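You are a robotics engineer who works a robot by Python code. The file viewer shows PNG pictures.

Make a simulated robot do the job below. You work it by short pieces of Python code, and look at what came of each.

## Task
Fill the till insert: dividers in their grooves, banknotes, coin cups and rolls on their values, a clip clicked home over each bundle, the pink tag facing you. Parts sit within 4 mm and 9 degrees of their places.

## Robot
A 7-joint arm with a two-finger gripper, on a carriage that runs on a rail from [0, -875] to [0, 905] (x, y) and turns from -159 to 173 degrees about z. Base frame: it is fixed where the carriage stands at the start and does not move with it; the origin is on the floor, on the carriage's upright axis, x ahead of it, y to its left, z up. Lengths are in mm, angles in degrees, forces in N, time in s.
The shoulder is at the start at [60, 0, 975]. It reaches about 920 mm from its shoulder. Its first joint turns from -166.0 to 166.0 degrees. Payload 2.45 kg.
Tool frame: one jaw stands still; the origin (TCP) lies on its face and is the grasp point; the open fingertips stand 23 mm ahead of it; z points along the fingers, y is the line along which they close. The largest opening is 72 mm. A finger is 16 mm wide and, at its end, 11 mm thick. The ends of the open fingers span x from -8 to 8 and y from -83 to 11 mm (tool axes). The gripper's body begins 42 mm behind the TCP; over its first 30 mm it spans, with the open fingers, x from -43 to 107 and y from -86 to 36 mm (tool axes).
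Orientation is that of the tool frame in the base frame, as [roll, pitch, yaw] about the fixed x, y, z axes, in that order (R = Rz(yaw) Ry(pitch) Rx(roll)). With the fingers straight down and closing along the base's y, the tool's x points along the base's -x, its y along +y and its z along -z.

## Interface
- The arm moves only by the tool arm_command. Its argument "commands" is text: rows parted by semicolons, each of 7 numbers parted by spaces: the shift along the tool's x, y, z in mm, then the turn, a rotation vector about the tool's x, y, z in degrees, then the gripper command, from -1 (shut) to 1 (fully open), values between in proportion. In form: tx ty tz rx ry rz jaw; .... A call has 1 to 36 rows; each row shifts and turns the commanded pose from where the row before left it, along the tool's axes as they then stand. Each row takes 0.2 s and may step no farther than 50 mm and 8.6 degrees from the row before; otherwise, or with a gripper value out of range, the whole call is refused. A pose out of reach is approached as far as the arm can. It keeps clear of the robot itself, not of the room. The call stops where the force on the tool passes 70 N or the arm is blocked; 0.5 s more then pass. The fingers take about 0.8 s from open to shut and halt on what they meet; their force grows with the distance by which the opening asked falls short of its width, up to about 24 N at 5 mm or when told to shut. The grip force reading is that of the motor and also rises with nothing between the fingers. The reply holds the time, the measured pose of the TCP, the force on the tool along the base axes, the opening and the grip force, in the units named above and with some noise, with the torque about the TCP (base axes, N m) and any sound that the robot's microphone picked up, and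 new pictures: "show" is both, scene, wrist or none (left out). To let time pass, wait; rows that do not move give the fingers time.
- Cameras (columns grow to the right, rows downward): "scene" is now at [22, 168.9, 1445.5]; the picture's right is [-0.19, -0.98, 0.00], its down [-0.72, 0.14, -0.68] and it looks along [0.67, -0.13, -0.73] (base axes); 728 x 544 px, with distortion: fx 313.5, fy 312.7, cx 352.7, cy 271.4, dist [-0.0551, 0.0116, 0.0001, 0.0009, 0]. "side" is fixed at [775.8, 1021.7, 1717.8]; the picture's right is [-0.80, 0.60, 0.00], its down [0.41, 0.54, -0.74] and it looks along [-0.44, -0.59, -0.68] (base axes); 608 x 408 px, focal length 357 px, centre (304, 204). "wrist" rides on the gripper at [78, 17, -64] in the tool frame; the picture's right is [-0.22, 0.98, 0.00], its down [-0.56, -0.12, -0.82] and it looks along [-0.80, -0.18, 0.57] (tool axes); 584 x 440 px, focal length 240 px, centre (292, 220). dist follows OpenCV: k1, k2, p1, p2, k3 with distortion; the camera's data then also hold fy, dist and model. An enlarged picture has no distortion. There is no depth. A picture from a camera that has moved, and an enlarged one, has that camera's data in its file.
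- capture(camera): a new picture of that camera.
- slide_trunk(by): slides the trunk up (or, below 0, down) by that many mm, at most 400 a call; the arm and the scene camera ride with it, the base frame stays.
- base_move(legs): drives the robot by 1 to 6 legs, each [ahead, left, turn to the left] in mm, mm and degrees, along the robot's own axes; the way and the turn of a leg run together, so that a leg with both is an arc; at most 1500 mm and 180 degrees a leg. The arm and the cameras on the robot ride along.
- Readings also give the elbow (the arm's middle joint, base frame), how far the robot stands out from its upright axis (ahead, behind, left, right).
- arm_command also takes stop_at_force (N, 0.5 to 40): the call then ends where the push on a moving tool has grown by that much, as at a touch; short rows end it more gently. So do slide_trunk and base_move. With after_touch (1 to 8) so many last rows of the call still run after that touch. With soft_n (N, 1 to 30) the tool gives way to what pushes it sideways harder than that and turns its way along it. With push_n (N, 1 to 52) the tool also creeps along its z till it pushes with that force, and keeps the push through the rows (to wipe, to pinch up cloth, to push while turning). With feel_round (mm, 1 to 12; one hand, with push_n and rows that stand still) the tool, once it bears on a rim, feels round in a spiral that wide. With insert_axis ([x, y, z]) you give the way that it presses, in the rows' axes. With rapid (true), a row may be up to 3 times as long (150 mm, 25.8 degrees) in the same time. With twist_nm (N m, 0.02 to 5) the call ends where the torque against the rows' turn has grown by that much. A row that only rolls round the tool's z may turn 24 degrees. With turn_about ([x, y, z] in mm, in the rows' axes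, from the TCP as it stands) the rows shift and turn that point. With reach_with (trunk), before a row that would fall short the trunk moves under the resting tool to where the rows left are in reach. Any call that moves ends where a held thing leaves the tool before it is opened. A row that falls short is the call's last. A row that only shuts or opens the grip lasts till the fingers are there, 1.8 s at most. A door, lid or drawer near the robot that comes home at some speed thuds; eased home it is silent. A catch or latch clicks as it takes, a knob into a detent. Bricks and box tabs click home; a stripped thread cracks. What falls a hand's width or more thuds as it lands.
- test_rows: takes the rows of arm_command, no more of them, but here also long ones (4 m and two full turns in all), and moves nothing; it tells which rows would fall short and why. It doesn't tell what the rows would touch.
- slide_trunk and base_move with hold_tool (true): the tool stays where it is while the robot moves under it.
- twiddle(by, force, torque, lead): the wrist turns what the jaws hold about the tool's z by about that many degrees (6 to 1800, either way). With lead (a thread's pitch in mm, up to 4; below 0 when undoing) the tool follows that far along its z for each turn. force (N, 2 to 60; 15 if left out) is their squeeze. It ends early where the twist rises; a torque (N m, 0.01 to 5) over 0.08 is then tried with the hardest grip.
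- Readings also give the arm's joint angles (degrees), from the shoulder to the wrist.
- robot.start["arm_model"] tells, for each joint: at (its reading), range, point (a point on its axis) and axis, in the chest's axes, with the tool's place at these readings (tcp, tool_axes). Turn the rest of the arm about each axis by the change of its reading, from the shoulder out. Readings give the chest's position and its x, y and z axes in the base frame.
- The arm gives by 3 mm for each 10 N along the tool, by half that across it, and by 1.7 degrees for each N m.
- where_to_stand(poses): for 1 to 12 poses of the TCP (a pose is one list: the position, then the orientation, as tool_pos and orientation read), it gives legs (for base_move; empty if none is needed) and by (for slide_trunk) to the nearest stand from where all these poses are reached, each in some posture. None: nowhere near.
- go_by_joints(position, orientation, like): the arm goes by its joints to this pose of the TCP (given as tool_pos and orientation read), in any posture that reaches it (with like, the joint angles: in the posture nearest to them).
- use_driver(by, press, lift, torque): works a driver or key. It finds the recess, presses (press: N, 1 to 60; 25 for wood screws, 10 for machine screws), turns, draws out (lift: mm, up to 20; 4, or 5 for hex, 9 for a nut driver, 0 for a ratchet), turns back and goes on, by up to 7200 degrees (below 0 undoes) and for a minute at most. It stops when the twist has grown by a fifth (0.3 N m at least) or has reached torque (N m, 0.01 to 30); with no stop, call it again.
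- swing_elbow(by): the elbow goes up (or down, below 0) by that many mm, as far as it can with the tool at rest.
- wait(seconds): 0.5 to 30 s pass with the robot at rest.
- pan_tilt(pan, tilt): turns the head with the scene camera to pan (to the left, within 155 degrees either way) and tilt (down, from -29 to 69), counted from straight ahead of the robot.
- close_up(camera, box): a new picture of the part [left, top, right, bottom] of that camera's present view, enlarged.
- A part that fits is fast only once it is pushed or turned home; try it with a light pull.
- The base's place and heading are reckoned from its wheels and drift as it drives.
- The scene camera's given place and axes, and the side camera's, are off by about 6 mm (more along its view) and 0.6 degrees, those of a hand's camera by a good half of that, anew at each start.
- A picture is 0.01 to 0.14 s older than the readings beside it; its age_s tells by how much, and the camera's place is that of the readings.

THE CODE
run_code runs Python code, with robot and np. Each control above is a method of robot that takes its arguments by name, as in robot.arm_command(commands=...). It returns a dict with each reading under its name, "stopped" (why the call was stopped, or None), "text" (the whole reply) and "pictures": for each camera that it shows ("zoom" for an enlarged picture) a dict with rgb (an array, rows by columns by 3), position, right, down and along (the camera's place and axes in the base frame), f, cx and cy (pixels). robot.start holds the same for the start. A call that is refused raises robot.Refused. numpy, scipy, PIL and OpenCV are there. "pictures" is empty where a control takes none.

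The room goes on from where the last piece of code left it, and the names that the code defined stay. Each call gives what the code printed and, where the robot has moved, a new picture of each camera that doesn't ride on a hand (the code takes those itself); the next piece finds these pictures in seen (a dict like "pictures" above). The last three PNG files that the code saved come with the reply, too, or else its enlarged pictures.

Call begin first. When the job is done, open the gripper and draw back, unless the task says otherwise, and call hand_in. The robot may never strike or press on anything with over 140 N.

Request:
begin()

```text
The code runs in /workdir/runs/start0.
time_s: 0.0
tool_pos: [386.0, -249.1, 1052.2]
orientation: [-179.9, 0.0, 180.0]
contact_force: [0.0, 0.2, -0.3]
ft_torque: [-0.01, 0.02, 0.03]
gripper_width: 72.1
gripper_force: 0.1
joint angles: [38.5, 10.6, 1.2, 110.0, -19.5, 69.7, -56.4]
elbow: [146.8, -67.8, 1368.0]
trunk travel left (down, up): [-458.0, 132.0]
robot x, y, heading: [-0.3, 1.9, 0.0]
stands out: [450.0, 228.0, 1115.0, 1085.0]
chest position: [-0.5, 0.3, 975.2]
chest axes: [[1.0, 0.0, 0.0], [0.0, 1.0, 0.0], [0.0, 0.0, 1.0]]
head pan, tilt: [-10.8, 47.2]
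at 0 s; pictures: scene, side
```

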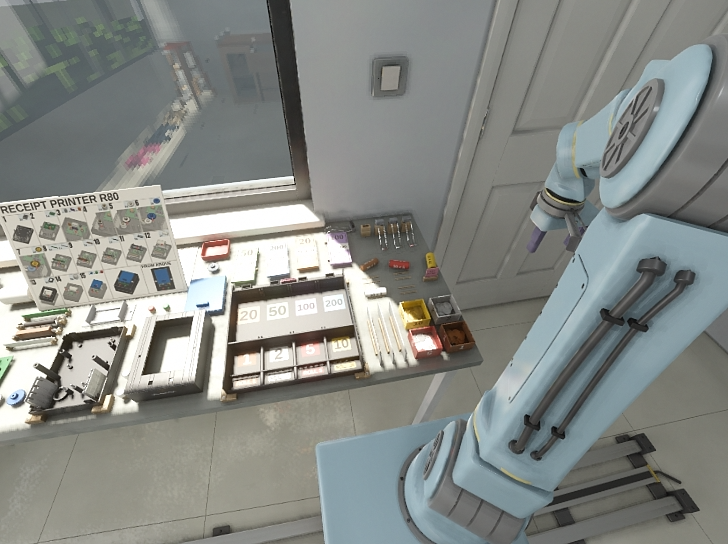

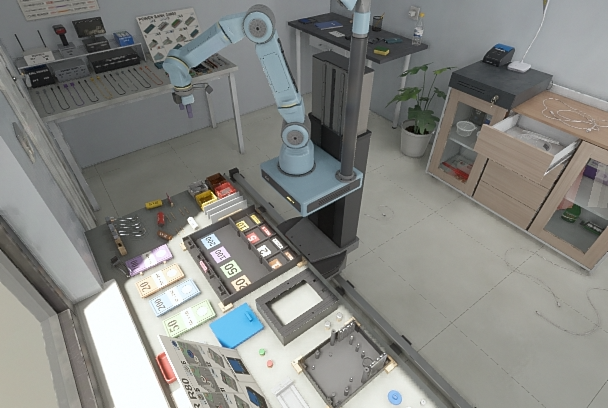

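```python
print(robot.start.keys())
print(robot.start['arm_model'])
r=robot.close_up(camera='scene', box=[200,200,490,417])
print(r['text'])
r=robot.close_up(camera='scene', box=[340,205,480,310])
r=robot.close_up(camera='scene', box=[345,280,485,385])
```

```text
dict_keys(['stopped', 'text', 'time_s', 'tool_pos', 'orientation', 'contact_force', 'ft_torque', 'gripper_width', 'gripper_force', 'joint angles', 'elbow', 'trunk travel left (down, up)', 'robot x, y, heading', 'stands out', 'chest position', 'chest axes', 'head pan, tilt', 'pictures', 'arm_model'])
{'at': [38.51, 10.63, 1.21, 110.02, -19.48, 69.73, -56.41], 'range': [[-164.0, 164.0], [-84.0, 118.0], [-147.0, 147.0], [2.0, 147.0], [-164.0, 164.0], [-164.0, 164.0], [-172.0, 172.0]], 'point': [[60.0, 0.0, -168.4], [60.0, 0.0, 0.0], [77.6, -14.0, 119.7], [148.6, -69.4, 391.8], [235.1, -135.3, 371.9], [386.1, -249.9, 259.5], [386.1, -249.9, 189.5]], 'axis': [[0.0, 0.0, -1.0], [0.6226, 0.7825, 0.0], [0.1444, -0.1149, 0.9828], [0.6063, 0.7952, 0.0039], [0.6853, -0.52, -0.5098], [0.7213, 0.4791, -0.5002], [0.0, -0.0001, -1.0]], 'slides': [False, False, False, False, False, False, False], 'tcp': [386.1, -249.9, 77.9], 'tool_axes': [[-1.0, -0.0001, 0.0], [-0.0001, 1.0, -0.0001], [0.0, -0.0001, -1.0]]}
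2.44 times; it has an f, cx and cy of its own
at 0 s; pictures: 002_zoom.png, 003_zoom.png, 004_zoom.png
```

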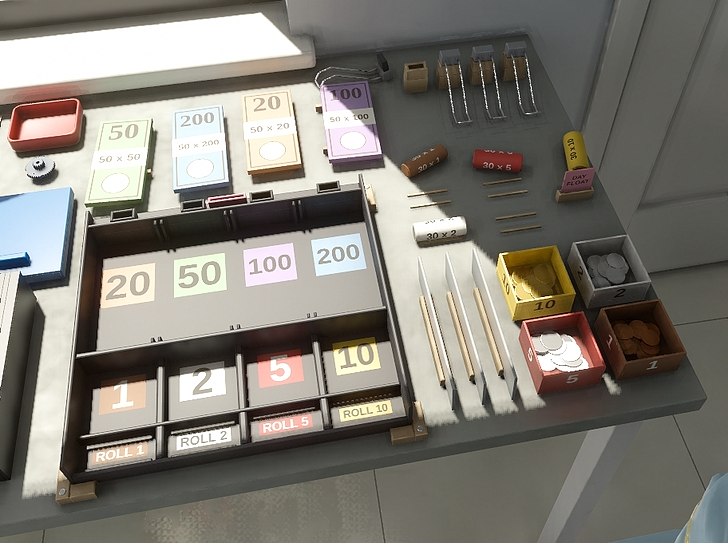

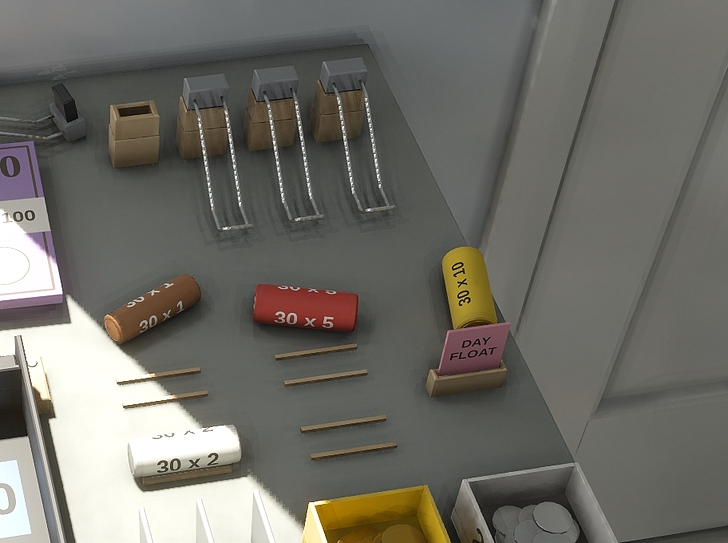

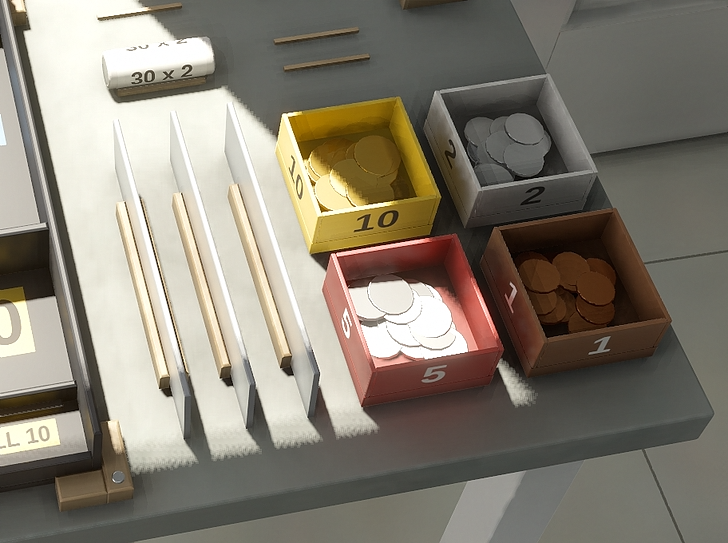

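```python
r=robot.close_up(camera='scene', box=[220,265,380,385])
r=robot.close_up(camera='scene', box=[270,210,380,292])
r=robot.close_up(camera='side', box=[85,165,305,345])
for k,v in r['pictures']['zoom'].items():
    if k!='rgb': print(k,v)
for c in robot.start['pictures']:
    print(c,{k:v for k,v in robot.start['pictures'][c].items() if k!='rgb'})
```

```text
position [ 775.8 1021.7 1717.8]
right [-0.8006  0.5993  0.    ]
down [ 0.4059  0.5422 -0.7357]
along [-0.4409 -0.589  -0.6773]
f 809.2
cx 551.1
cy 88.4
age_s 0.128
scene {'position': array([  22. ,  168.9, 1445.5]), 'right': array([-0.1875, -0.9823,  0.    ]), 'down': array([-0.7206,  0.1375, -0.6795]), 'along': array([ 0.6675, -0.1274, -0.7336]), 'f': 313.5, 'cx': 352.7, 'cy': 271.4, 'fy': 312.7, 'dist': array([-0.0551,  0.0116,  0.0001,  0.0009,  0.    ]), 'model': 'radial', 'age_s': 0.033}
wrist {'position': array([ 307.7, -233.8, 1114.6]), 'right': array([ 0.2177,  0.9761, -0.0013]), 'down': array([ 0.5601, -0.1239,  0.8191]), 'along': array([ 0.7993, -0.179 , -0.5736]), 'f': 239.7, 'cx': 292.0, 'cy': 220.0, 'age_s': 0.054}
side {'position': array([ 775.8, 1021.7, 1717.8]), 'right': array([-0.8006,  0.5993,  0.    ]), 'down': array([ 0.4059,  0.5422, -0.7357]), 'along': array([-0.4409, -0.589 , -0.6773]), 'f': 357.0, 'cx': 304.0, 'cy': 204.0, 'age_s': 0.128}
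at 0 s; pictures: 005_zoom.png, 006_zoom.png, 007_zoom.png
```

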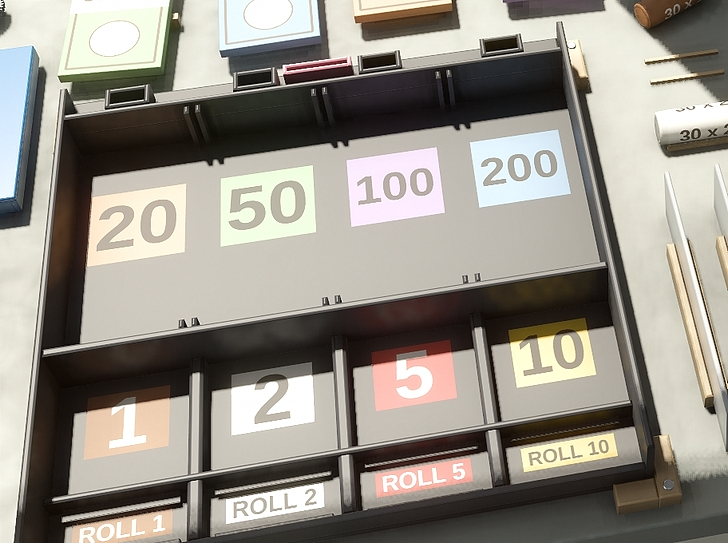

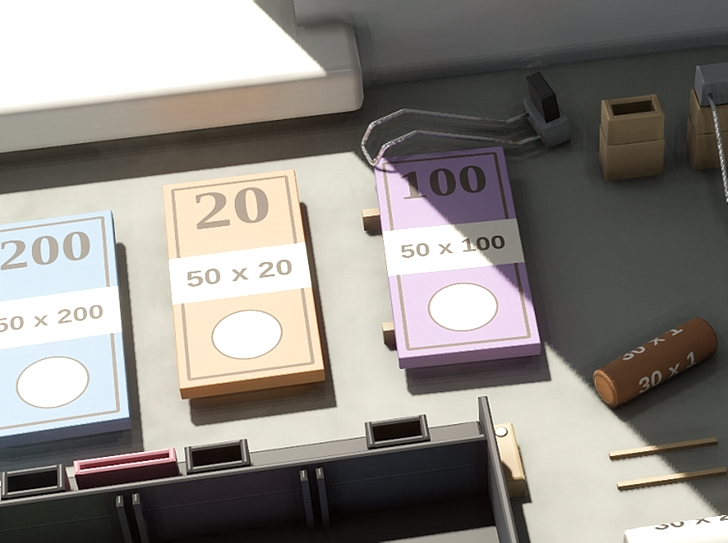

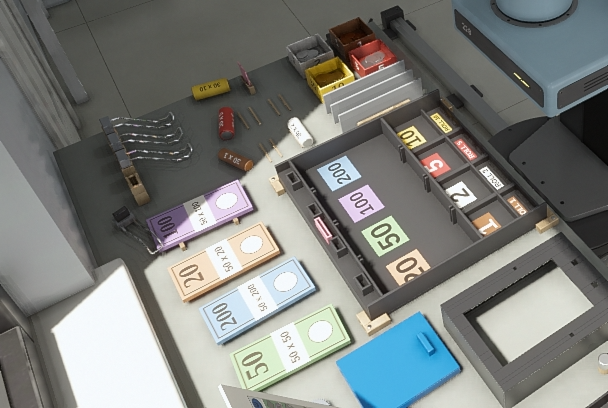

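```python
import numpy as np, cv2, pickle, os
from PIL import Image, ImageDraw
from scipy.spatial.transform import Rotation as Rot
np.set_printoptions(precision=1, suppress=True, linewidth=150)
def ray(p,u,v):
    x=(u-p['cx'])/p['f']; y=(v-p['cy'])/p.get('fy',p['f'])
    if 'dist' in p:
        q=cv2.undistortPoints(np.array([[[x,y]]],float),np.eye(3),np.array(p['dist'],float))[0,0]; x,y=q
    d=np.array(p['along'])+x*np.array(p['right'])+y*np.array(p['down'])
    return np.array(p['position'],float), d/np.linalg.norm(d)
def onz(p,u,v,z):
    o,d=ray(p,u,v); return o+d*(z-o[2])/d[2]
def onplane(p,u,v,pt,n):
    o,d=ray(p,u,v); n=np.array(n,float); return o+d*((np.array(pt)-o)@n)/(d@n)
def tri(*obs):
    A=np.zeros((3,3));b=np.zeros(3);rs=[]
    for p,u,v in obs:
        o,d=ray(p,u,v);M=np.eye(3)-np.outer(d,d);A+=M;b+=M@o;rs.append((o,M))
    X=np.linalg.solve(A,b)
    return X,np.array([np.linalg.norm(M@(X-o)) for o,M in rs])
def proj(p,X):
    X=np.array(X,float)-p['position']
    z=X@p['along'];x=X@p['right']/z;y=X@p['down']/z
    if 'dist' in p:
        k1,k2,p1,p2,k3=p['dist'];r2=x*x+y*y;k=1+k1*r2+k2*r2*r2
        x,y=x*k+2*p1*x*y+p2*(r2+2*x*x),y*k+p1*(r2+2*y*y)+2*p2*x*y
    return np.stack([p['cx']+p['f']*x,p['cy']+p.get('fy',p['f'])*y],-1)
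P={}
def zoom(cam,box,name=None):
    p=robot.close_up(camera=cam,box=[int(round(b)) for b in box])['pictures']['zoom']
    if name:P[name]=p
    return p
a=zoom('scene',[200,200,490,417],'s0'); b=zoom('side',[85,165,305,345],'d0')
pts={'lbl200':((338,254),(341,173)),'lbl20':((128,287),(405,268)),'lbl10':((354,357),(411,137)),'lbl5':((281,368),(436,164)),'tag':((579,179),(247,76)),'n20':((271,150),(252,243)),'n50':((115,185),(320,331)),'n100':((352,143),(227,202)),'screwBR':((368,186),(279,184))}
for k,(u,v) in pts.items(): print(k,*tri((a,*u),(b,*v)))
```

```text
lbl200 [536.7 129.5 752.6] [10.7 10.7]
lbl20 [541.3 355.7 752.7] [4.1 4.1]
lbl10 [407.8 130.7 753. ] [7.8 7.8]
lbl5 [407.2 205.9 753.5] [10.1 10.1]
tag [ 572.5 -162.   775.3] [13.7 13.7]
n20 [702.2 187.8 766. ] [10. 10.]
n50 [684.4 376.8 761.5] [8.9 8.9]
n100 [702.4  85.8 759.5] [9.6 9.6]
screwBR [626.4  83.  751.4] [16.9 16.9]
at 0 s; pictures: 008_zoom.png, 009_zoom.png
```

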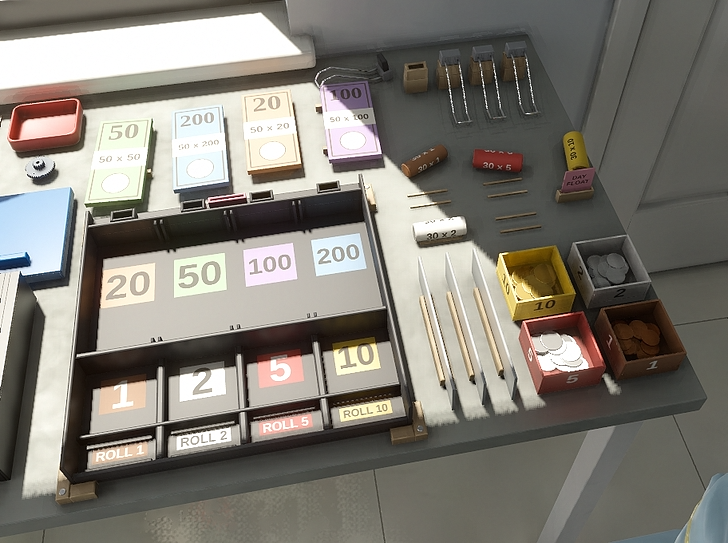

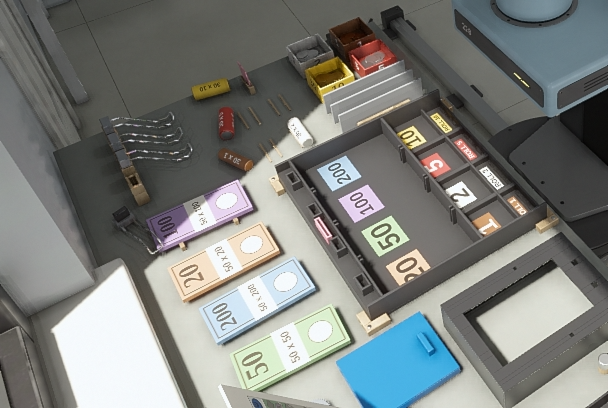

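```python
S={'r':robot.start,'jaw':1.0}
def Rm(o): return Rot.from_euler('xyz',o,degrees=True).as_matrix()
def eul(R): return Rot.from_matrix(R).as_euler('xyz',degrees=True)
def pose():
    r=S['r']; return np.array(r['tool_pos'],float),Rm(r['orientation'])
def Rz(a): return Rot.from_euler('z',a,degrees=True).as_matrix()
def Ry(a): return Rot.from_euler('y',a,degrees=True).as_matrix()
def Rx(a): return Rot.from_euler('x',a,degrees=True).as_matrix()
R0=np.diag([-1.,1,-1])
def down(yaw=0,tilt=0):
    # yaw about base z from the start orientation; tilt about tool y
    return Rz(yaw)@R0@Ry(tilt)
def st(r=None,tag=''):
    r=r or S['r']
    print(tag,'t',r['time_s'],'p',np.array(r['tool_pos']),'o',np.array(r['orientation']),'F',np.array(r['contact_force']),'T',r['ft_torque'],'w',r['gripper_width'],'gf',r['gripper_force'],'stop',r['stopped'])
    for l in r['text'].split('\n'):
        if not any(l.startswith(k) for k in ['time_s','tool_pos','orientation','contact_force','ft_torque','gripper_','joint angles','elbow','trunk travel','robot x','stands out','chest ','head pan']): 
            if l.strip(): print('   >',l)
def mkrows(p0,Ra,p1,Rb,jaw,step=40,astep=7.5,n=None):
    d=np.array(p1,float)-p0; rv=Rot.from_matrix(Ra.T@Rb).as_rotvec()
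    if n is None: n=int(max(1,np.ceil(np.linalg.norm(d)/step),np.ceil(np.degrees(np.linalg.norm(rv))/astep)))
    rows=[];R=Ra.copy();dR=Rot.from_rotvec(rv/n).as_matrix()
    for i in range(n):
        rows.append(list(R.T@d/n)+list(np.degrees(rv/n))+[jaw]);R=R@dR
    return rows
def txt(rows): return '; '.join(' '.join('%.4f'%x for x in r) for r in rows)
def cmd(rows,**kw):
    r=robot.arm_command(commands=txt(rows),**kw);S['r']=r;S['jaw']=rows[-1][6];return r
def move(p=None,R=None,jaw=None,step=40,astep=7.5,hold=0,q=False,**kw):
    p0,Ra=pose()
    p=p0 if p is None else np.array(p,float);R=Ra if R is None else R
    jaw=S['jaw'] if jaw is None else jaw
    rows=mkrows(p0,Ra,p,R,jaw,step,astep)+[[0]*6+[jaw]]*hold
    while rows:
        r=cmd(rows[:36],**kw);rows=rows[36:]
        if r['stopped']:break
    if not q or r['stopped']: st()
    return r
def test(p,R):
    p0,Ra=pose();rows=mkrows(p0,Ra,p,R,S['jaw'],48,8.4)
    if len(rows)>36: rows=mkrows(p0,Ra,p,R,S['jaw'],n=36)
    return robot.test_rows(commands=txt(rows))['text']
def J(w): return w/36.-1
def grip(jaw,n=1):
    r=cmd([[0]*6+[jaw]]*n);st();return r
def cap(cam='wrist',name=None):
    p=robot.capture(camera=cam)['pictures'][cam]
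    if name:P[name]=p
    return p
def save(im,name='a.png',s=1):
    if isinstance(im,dict): im=im['rgb']
    im=np.asarray(im).astype(np.uint8)
    if s!=1: im=cv2.resize(im,None,fx=s,fy=s,interpolation=cv2.INTER_CUBIC)
    Image.fromarray(im).save(name)
def ortho(p,z,xr,yr,s=2,grid=50,gam=1.0):
    # picture: up=+x, left=+y
    xs=np.arange(xr[1],xr[0],-1/s);ys=np.arange(yr[1],yr[0],-1/s)
    X,Y=np.meshgrid(xs,ys,indexing='ij')
    uv=proj(p,np.stack([X,Y,np.full_like(X,z)],-1)).astype(np.float32)
    im=cv2.remap(np.ascontiguousarray(p['rgb']).astype(np.uint8),uv[...,0]-0.5,uv[...,1]-0.5,cv2.INTER_CUBIC)
    if gam!=1: im=(255*(im/255.)**gam).astype(np.uint8)
    if grid:
        ov=im.copy()
        for x in range(int(np.ceil(xr[0]/grid)*grid),int(xr[1])+1,grid):
            v=int(round((xr[1]-x)*s));cv2.line(ov,(0,v),(im.shape[1],v),(0,255,255),1)
        for y in range(int(np.ceil(yr[0]/grid)*grid),int(yr[1])+1,grid):
            u=int(round((yr[1]-y)*s));cv2.line(ov,(u,0),(u,im.shape[0]),(0,255,255),1)
        im=cv2.addWeighted(im,0.7,ov,0.3,0)
        for x in range(int(np.ceil(xr[0]/grid)*grid),int(xr[1])+1,grid):
            v=int(round((xr[1]-x)*s));cv2.putText(im,str(x),(2,v-2),0,0.4,(255,0,0),1)
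        for y in range(int(np.ceil(yr[0]/grid)*grid),int(yr[1])+1,grid):
            u=int(round((yr[1]-y)*s));cv2.putText(im,str(y),(u+2,12),0,0.4,(255,0,0),1)
    return im
save(ortho(P['s0'],752,(280,880),(-260,460),1.5),'a.png')
save(robot.start['pictures']['wrist'],'b.png',1.5)
print(robot.where_to_stand(poses=[[800,-100,780,180,0,180],[350,360,780,180,0,180],[700,380,780,180,0,180],[350,-150,780,180,0,180],[350,120,780,180,0,180]])['text'])
```

```text
legs: None
by: None
at 0 s; pictures: scene, side, a.png, b.png
```

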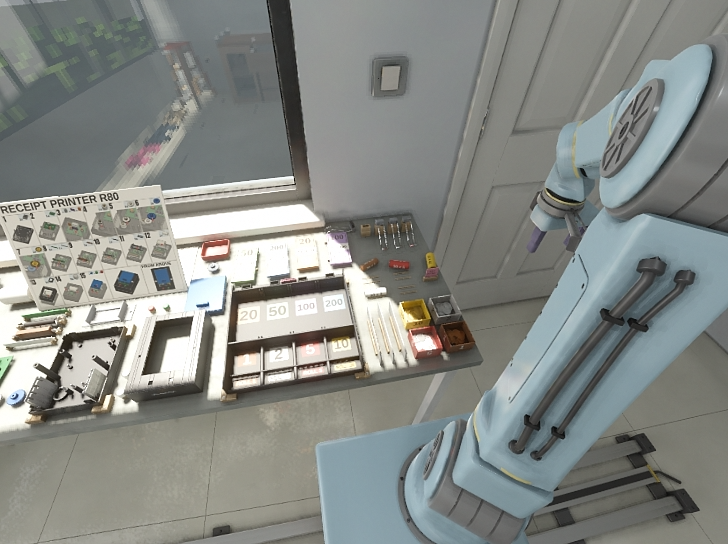

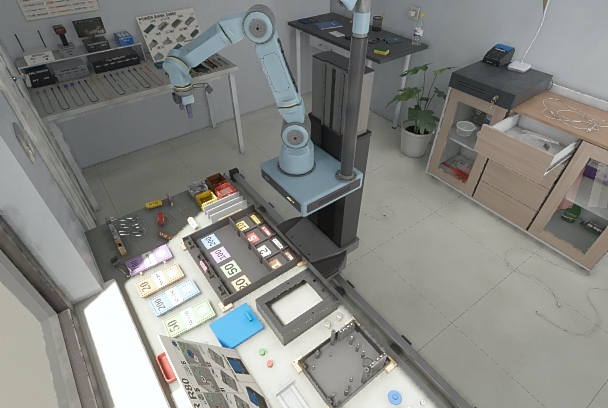

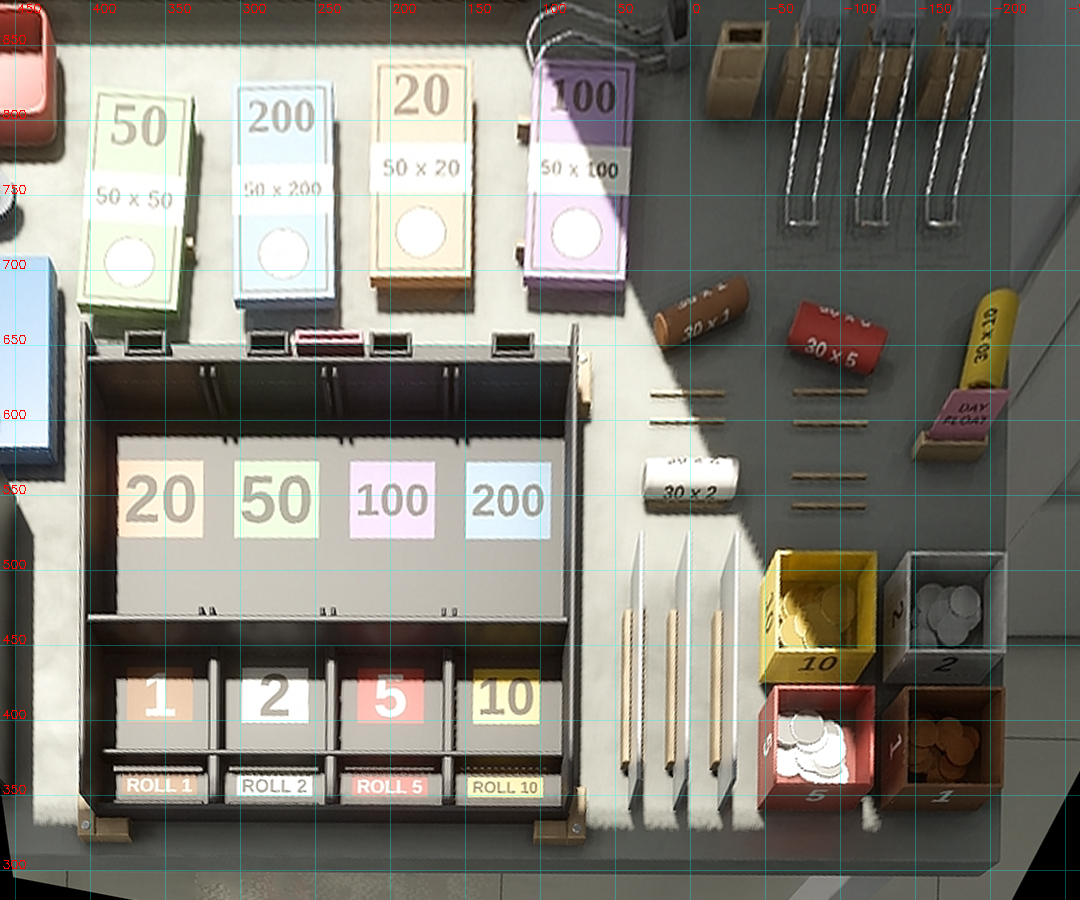

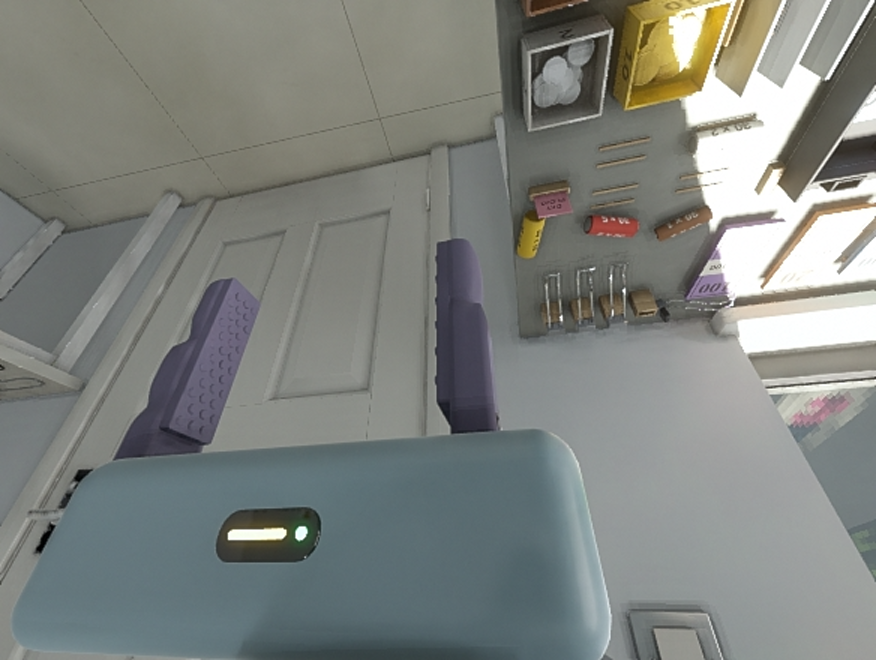

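```python
print(test([480,-60,980],down(0,20)))
move([480,-60,980],down(0,20),hold=1)
print(S['r']['joint angles'])
p=cap('wrist','w0');save(p,'a.png',1.5)
print({k:v for k,v in p.items() if k!='rgb'})
```

```text
every row is in reach
 t 1.9 p [481.3 -59.1 982.7] o [180.  -19.7 179.8] F [ 0.  -0.3 -0.2] T [-0.03, -0.01, -0.03] w 72.1 gf 0.1 stop None
   > joints allow a turn about the tool's z of: [320.0, -170.0]
[13.5, 25.5, 8.5, 103.2, -30.1, 84.7, -26.8]
{'position': array([ 428.6,  -42.2, 1067.8]), 'right': array([ 0.2,  1. , -0.1]), 'down': array([ 0.8, -0.1,  0.6]), 'along': array([ 0.6, -0.2, -0.8]), 'f': 239.7, 'cx': 292.0, 'cy': 220.0, 'age_s': 0.039}
at 2 s; pictures: scene, side, a.png
```

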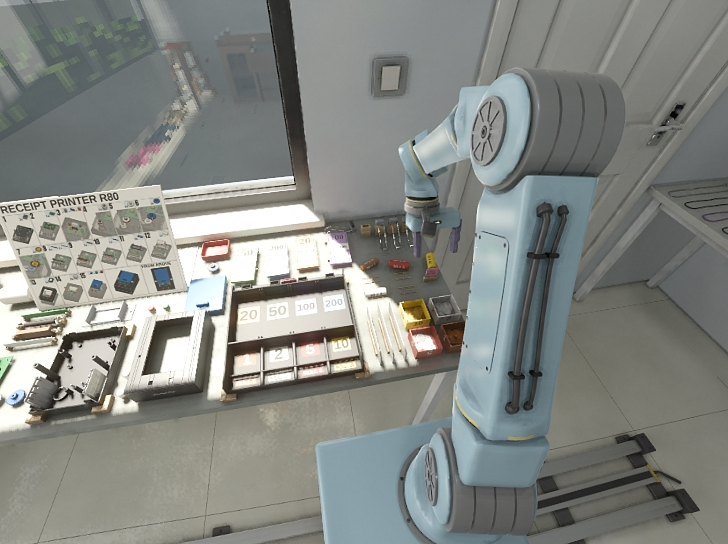

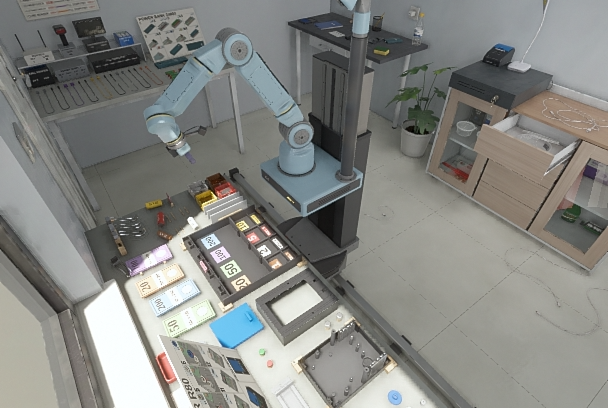

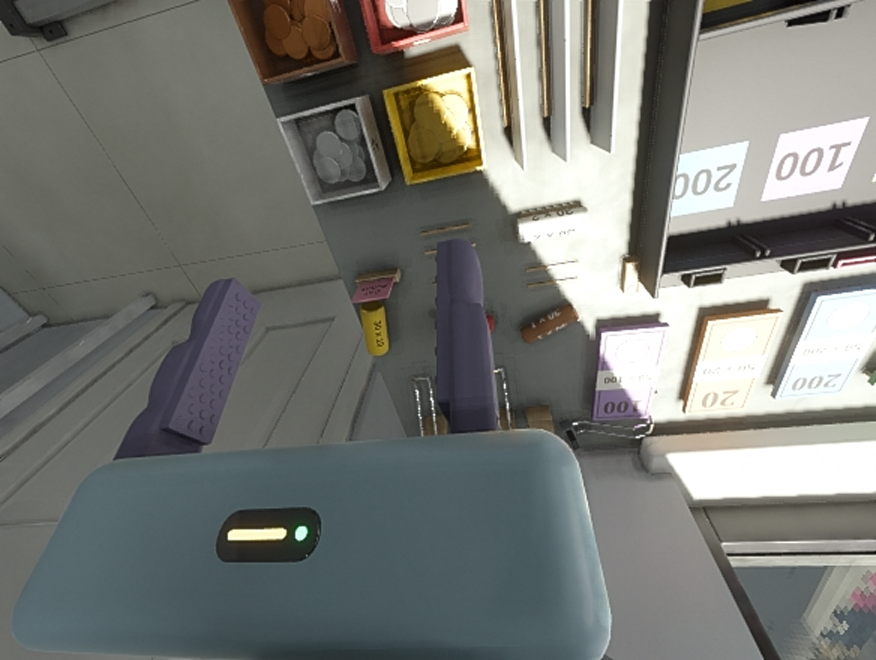

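```python
import time
def hires(name=None,n=3,cam='wrist',box=None):
    W,H={'wrist':(584,440),'scene':(728,544),'side':(608,408)}[cam]
    base=cap(cam)
    box=box or [0,0,W,H]
    f=base['f']*n
    out=np.zeros((H*n,W*n,3),np.uint8)
    cx,cy=base['cx']*n,base['cy']*n
    tw,th=W/n,H/n
    nx=int(np.ceil((box[2]-box[0])/tw-1e-6));ny=int(np.ceil((box[3]-box[1])/th-1e-6))
    ps=[]
    for j in range(ny):
        for i in range(nx):
            l=min(box[0]+i*tw,W-tw);t=min(box[1]+j*th,H-th)
            z=zoom(cam,[max(0,np.floor(l)-1),max(0,np.floor(t)-1),min(W,np.ceil(l+tw)+1),min(H,np.ceil(t+th)+1)])
            k=f/z['f']
            M=np.array([[k,0,cx-k*z['cx']+0.5*k-0.5],[0,k,cy-k*z['cy']+0.5*k-0.5]])
            w=cv2.warpAffine(np.asarray(z['rgb'],np.uint8),M,(W*n,H*n),flags=cv2.INTER_CUBIC,borderMode=cv2.BORDER_REPLICATE)
            m=cv2.warpAffine(np.full(z['rgb'].shape[:2],255,np.uint8),M,(W*n,H*n))>200
            out[m]=w[m];ps.append(z)
    p=dict(rgb=out,f=f,cx=cx,cy=cy)
    for k in ['position','right','down','along']: p[k]=np.mean([z[k] for z in ps+[base]],0)
    p['tp'],p['tR']=pose(); p['base']=np.array(S['r']['robot x, y, heading'])
    if name:P[name]=p
    return p
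t=time.time()
move([480,150,930],down(0,25),hold=2)
p=hires('c0',3,box=[0,0,584,293]);print(time.time()-t)
z=zoom('wrist',[100,100,200,175]);print({k:np.round(v,4).tolist() for k,v in z.items() if k!='rgb'},z['rgb'].shape)
z=zoom('wrist',[100,100,200,175]);print({k:np.round(v,4).tolist() for k,v in z.items() if k!='rgb'},z['rgb'].shape)
save(p['rgb'][:880],'a.png')
```

```text
 t 3.7 p [476.1 148.  928.6] o [ 180.   -25.3 -179.9] F [ 0.4 -0.2 -0.3] T [0.03, 0.0, 0.0] w 72.1 gf 0.0 stop None
   > mean force: [0.05, 0.72, -0.08]
   > joints allow a turn about the tool's z of: [290.0, -200.0]
15.98281455039978
{'position': [431.9, 165.3, 1018.1], 'right': [0.194, 0.9766, -0.0931], 'down': [0.8559, -0.1221, 0.5024], 'along': [0.4793, -0.1772, -0.8595], 'f': 1400.0, 'cx': 1121.3, 'cy': 701.8, 'age_s': 0.034} (440, 584, 3)
{'position': [431.9, 165.3, 1018.1], 'right': [0.194, 0.9766, -0.0931], 'down': [0.8559, -0.1221, 0.5024], 'along': [0.4793, -0.1772, -0.8595], 'f': 1400.0, 'cx': 1121.3, 'cy': 701.8, 'age_s': 0.034} (440, 584, 3)
at 4 s; pictures: scene, side, a.png
```

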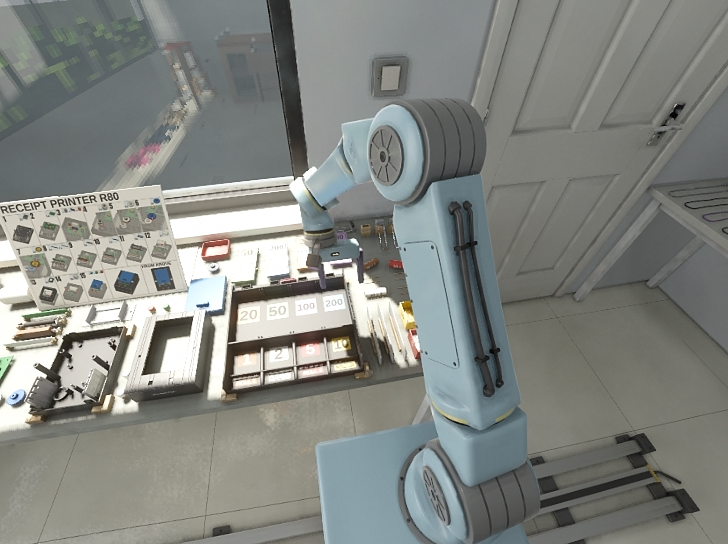

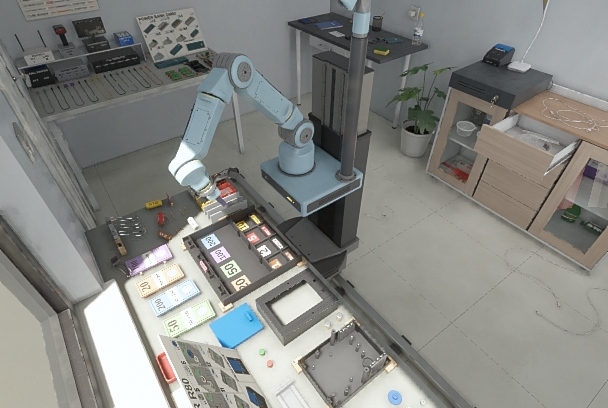

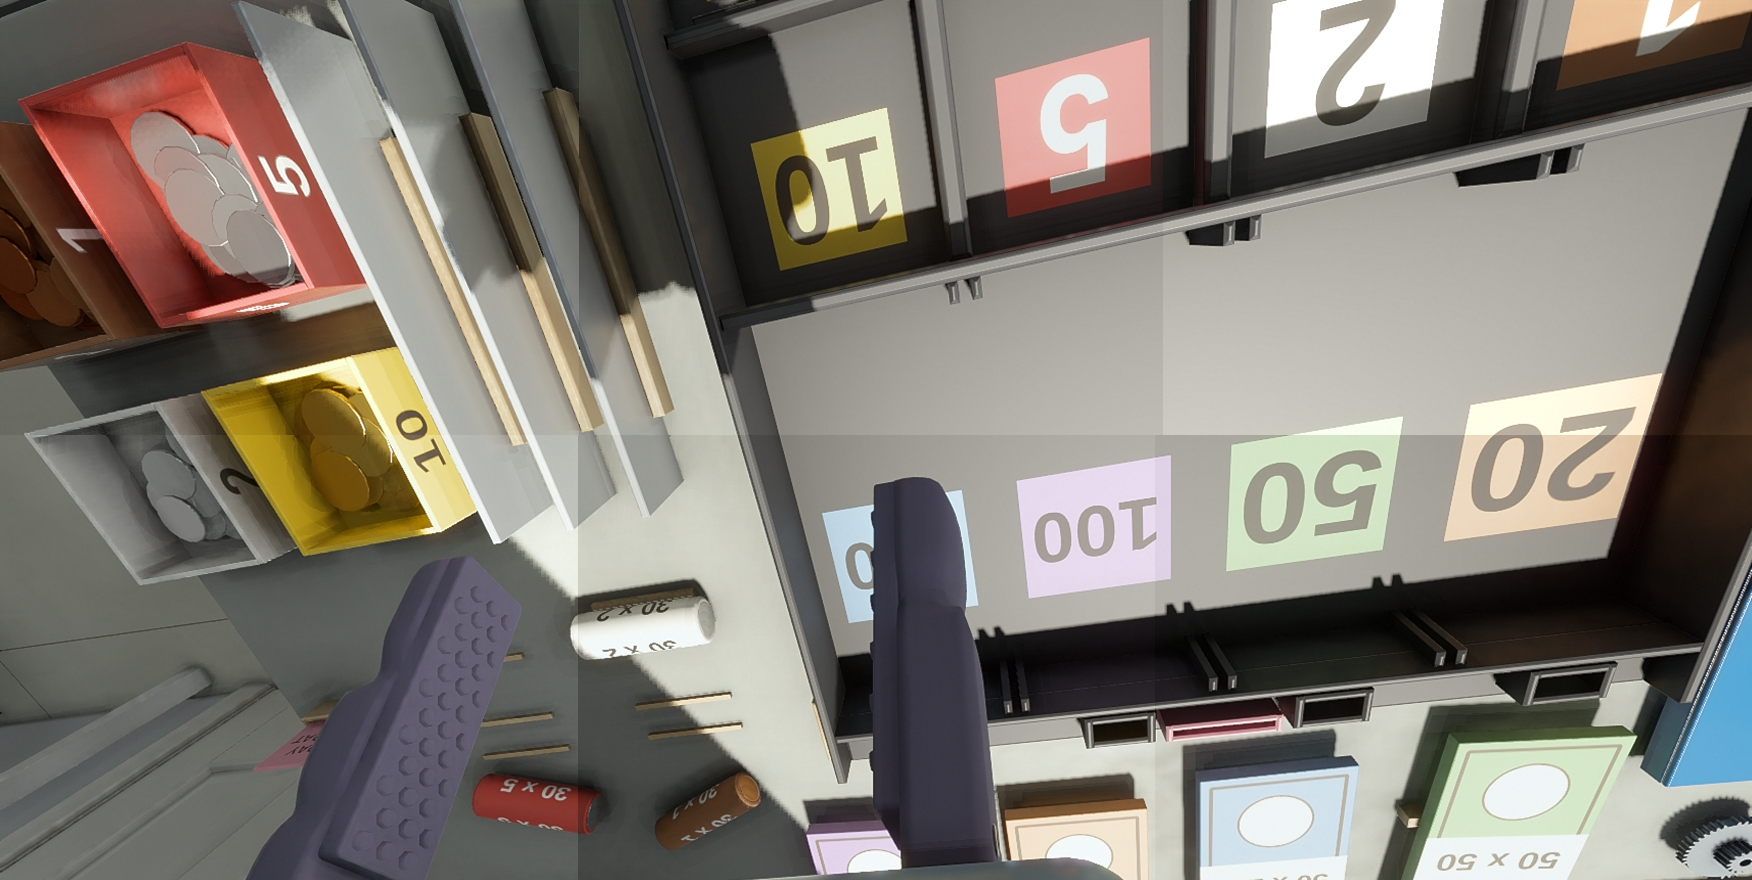

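```python
def fine(p,R,tol=0.35,n=4,q=False,**kw):
    p=np.array(p,float)
    for i in range(n):
        p0,Ra=pose()
        ea=np.degrees(np.linalg.norm(Rot.from_matrix(Ra.T@R).as_rotvec()))
        if i and np.linalg.norm(p0-p)<tol and ea<0.25: break
        r=move(p,R,hold=2,q=True,**kw)
        if r['stopped']: break
    if not q: st()
for i in range(4):
    r=robot.wait(seconds=0.5);S['r']=r;st()
views=[('c1',[470,230,900],down(45,20)),('c2',[520,130,910],down(90,15)),('c3',[450,260,900],down(0,5)),('c4',[480,300,900],down(-60,15))]
for n,p,R in views:
    t=test(p,R);print(n,t)
    if 'every row' in t:
        move(p,R,hold=3);print(S['r']['joint angles']);hires(n,3,box=[0,0,584,293])
save(P['c1']['rgb'][:880],'a.png');save(P['c2']['rgb'][:880],'b.png');save(P['c3']['rgb'][:880],'c.png')
```

```text
t 4.2 p [476.1 147.7 928.5] o [ 180.   -25.3 -179.9] F [-0.4 -0.1  0.3] T [0.03, 0.01, 0.0] w 72.1 gf 0.0 stop None
   > mean force: [0.33, -0.27, 0.17]
 t 4.7 p [476.1 147.7 928.5] o [ 179.9  -25.1 -179.8] F [ 0.9 -0.5  0.2] T [0.0, 0.0, -0.02] w 72.1 gf 0.0 stop None
   > mean force: [0.18, 0.19, 0.08]
 t 5.2 p [476.1 147.7 928.5] o [ 179.9  -25.1 -179.8] F [-0.1 -0.2  0.3] T [0.01, -0.04, 0.01] w 72.1 gf 0.1 stop None
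   > mean force: [0.27, -0.02, 0.36]
 t 5.8 p [476.1 147.7 928.5] o [ 179.9  -25.4 -179.9] F [0.2 0.  0.2] T [-0.02, 0.0, 0.03] w 72.1 gf 0.0 stop None
   > mean force: [0.51, 0.29, -0.11]
c1 every row is in reach
 t 7.9 p [472.2 231.5 900.6] o [-179.9  -19.9 -135. ] F [-0.9  1.  -0.3] T [0.01, 0.02, -0.02] w 72.1 gf 0.1 stop None
   > mean force: [-0.01, -0.1, -0.22]
   > joints allow a turn about the tool's z of: [320.0, -170.0]
[-16.5, 39.0, 21.5, 97.9, -40.3, 78.6, -21.0]
c2 every row is in reach
 t 10.0 p [520.8 129.6 910. ] o [180.  -14.8 -90.1] F [ 0.6  0.1 -0.5] T [-0.03, -0.01, -0.02] w 72.1 gf 0.0 stop None
   > mean force: [-0.07, 0.16, 0.07]
   > joints allow a turn about the tool's z of: [360.0, -120.0]
[-2.6, 34.0, 25.4, 106.0, -51.6, 64.0, -59.4]
c3 every row is in reach
 t 13.3 p [449.2 259.9 899. ] o [-179.7   -5.3  180. ] F [ 0.2  0.1 -0.7] T [0.01, 0.03, -0.01] w 72.1 gf 0.0 stop None
   > mean force: [-0.06, -0.06, -0.11]
   > joints allow a turn about the tool's z of: [280.0, -230.0]
[-20.5, 32.0, 16.6, 108.5, -22.4, 52.9, 27.4]
c4 every row is in reach
 t 15.8 p [480.6 299.5 901.2] o [179.4 -14.9 120.3] F [-0.6 -0.7 -0.5] T [-0.02, 0.0, 0.01] w 72.1 gf 0.0 stop None
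   > mean force: [0.17, 0.28, -0.19]
   > joints allow a turn about the tool's z of: [210.0, -290.0]
[-24.5, 34.9, 8.1, 102.1, 1.7, 50.7, 66.7]
at 16 s; pictures: scene, side, a.png, b.png, c.png
```

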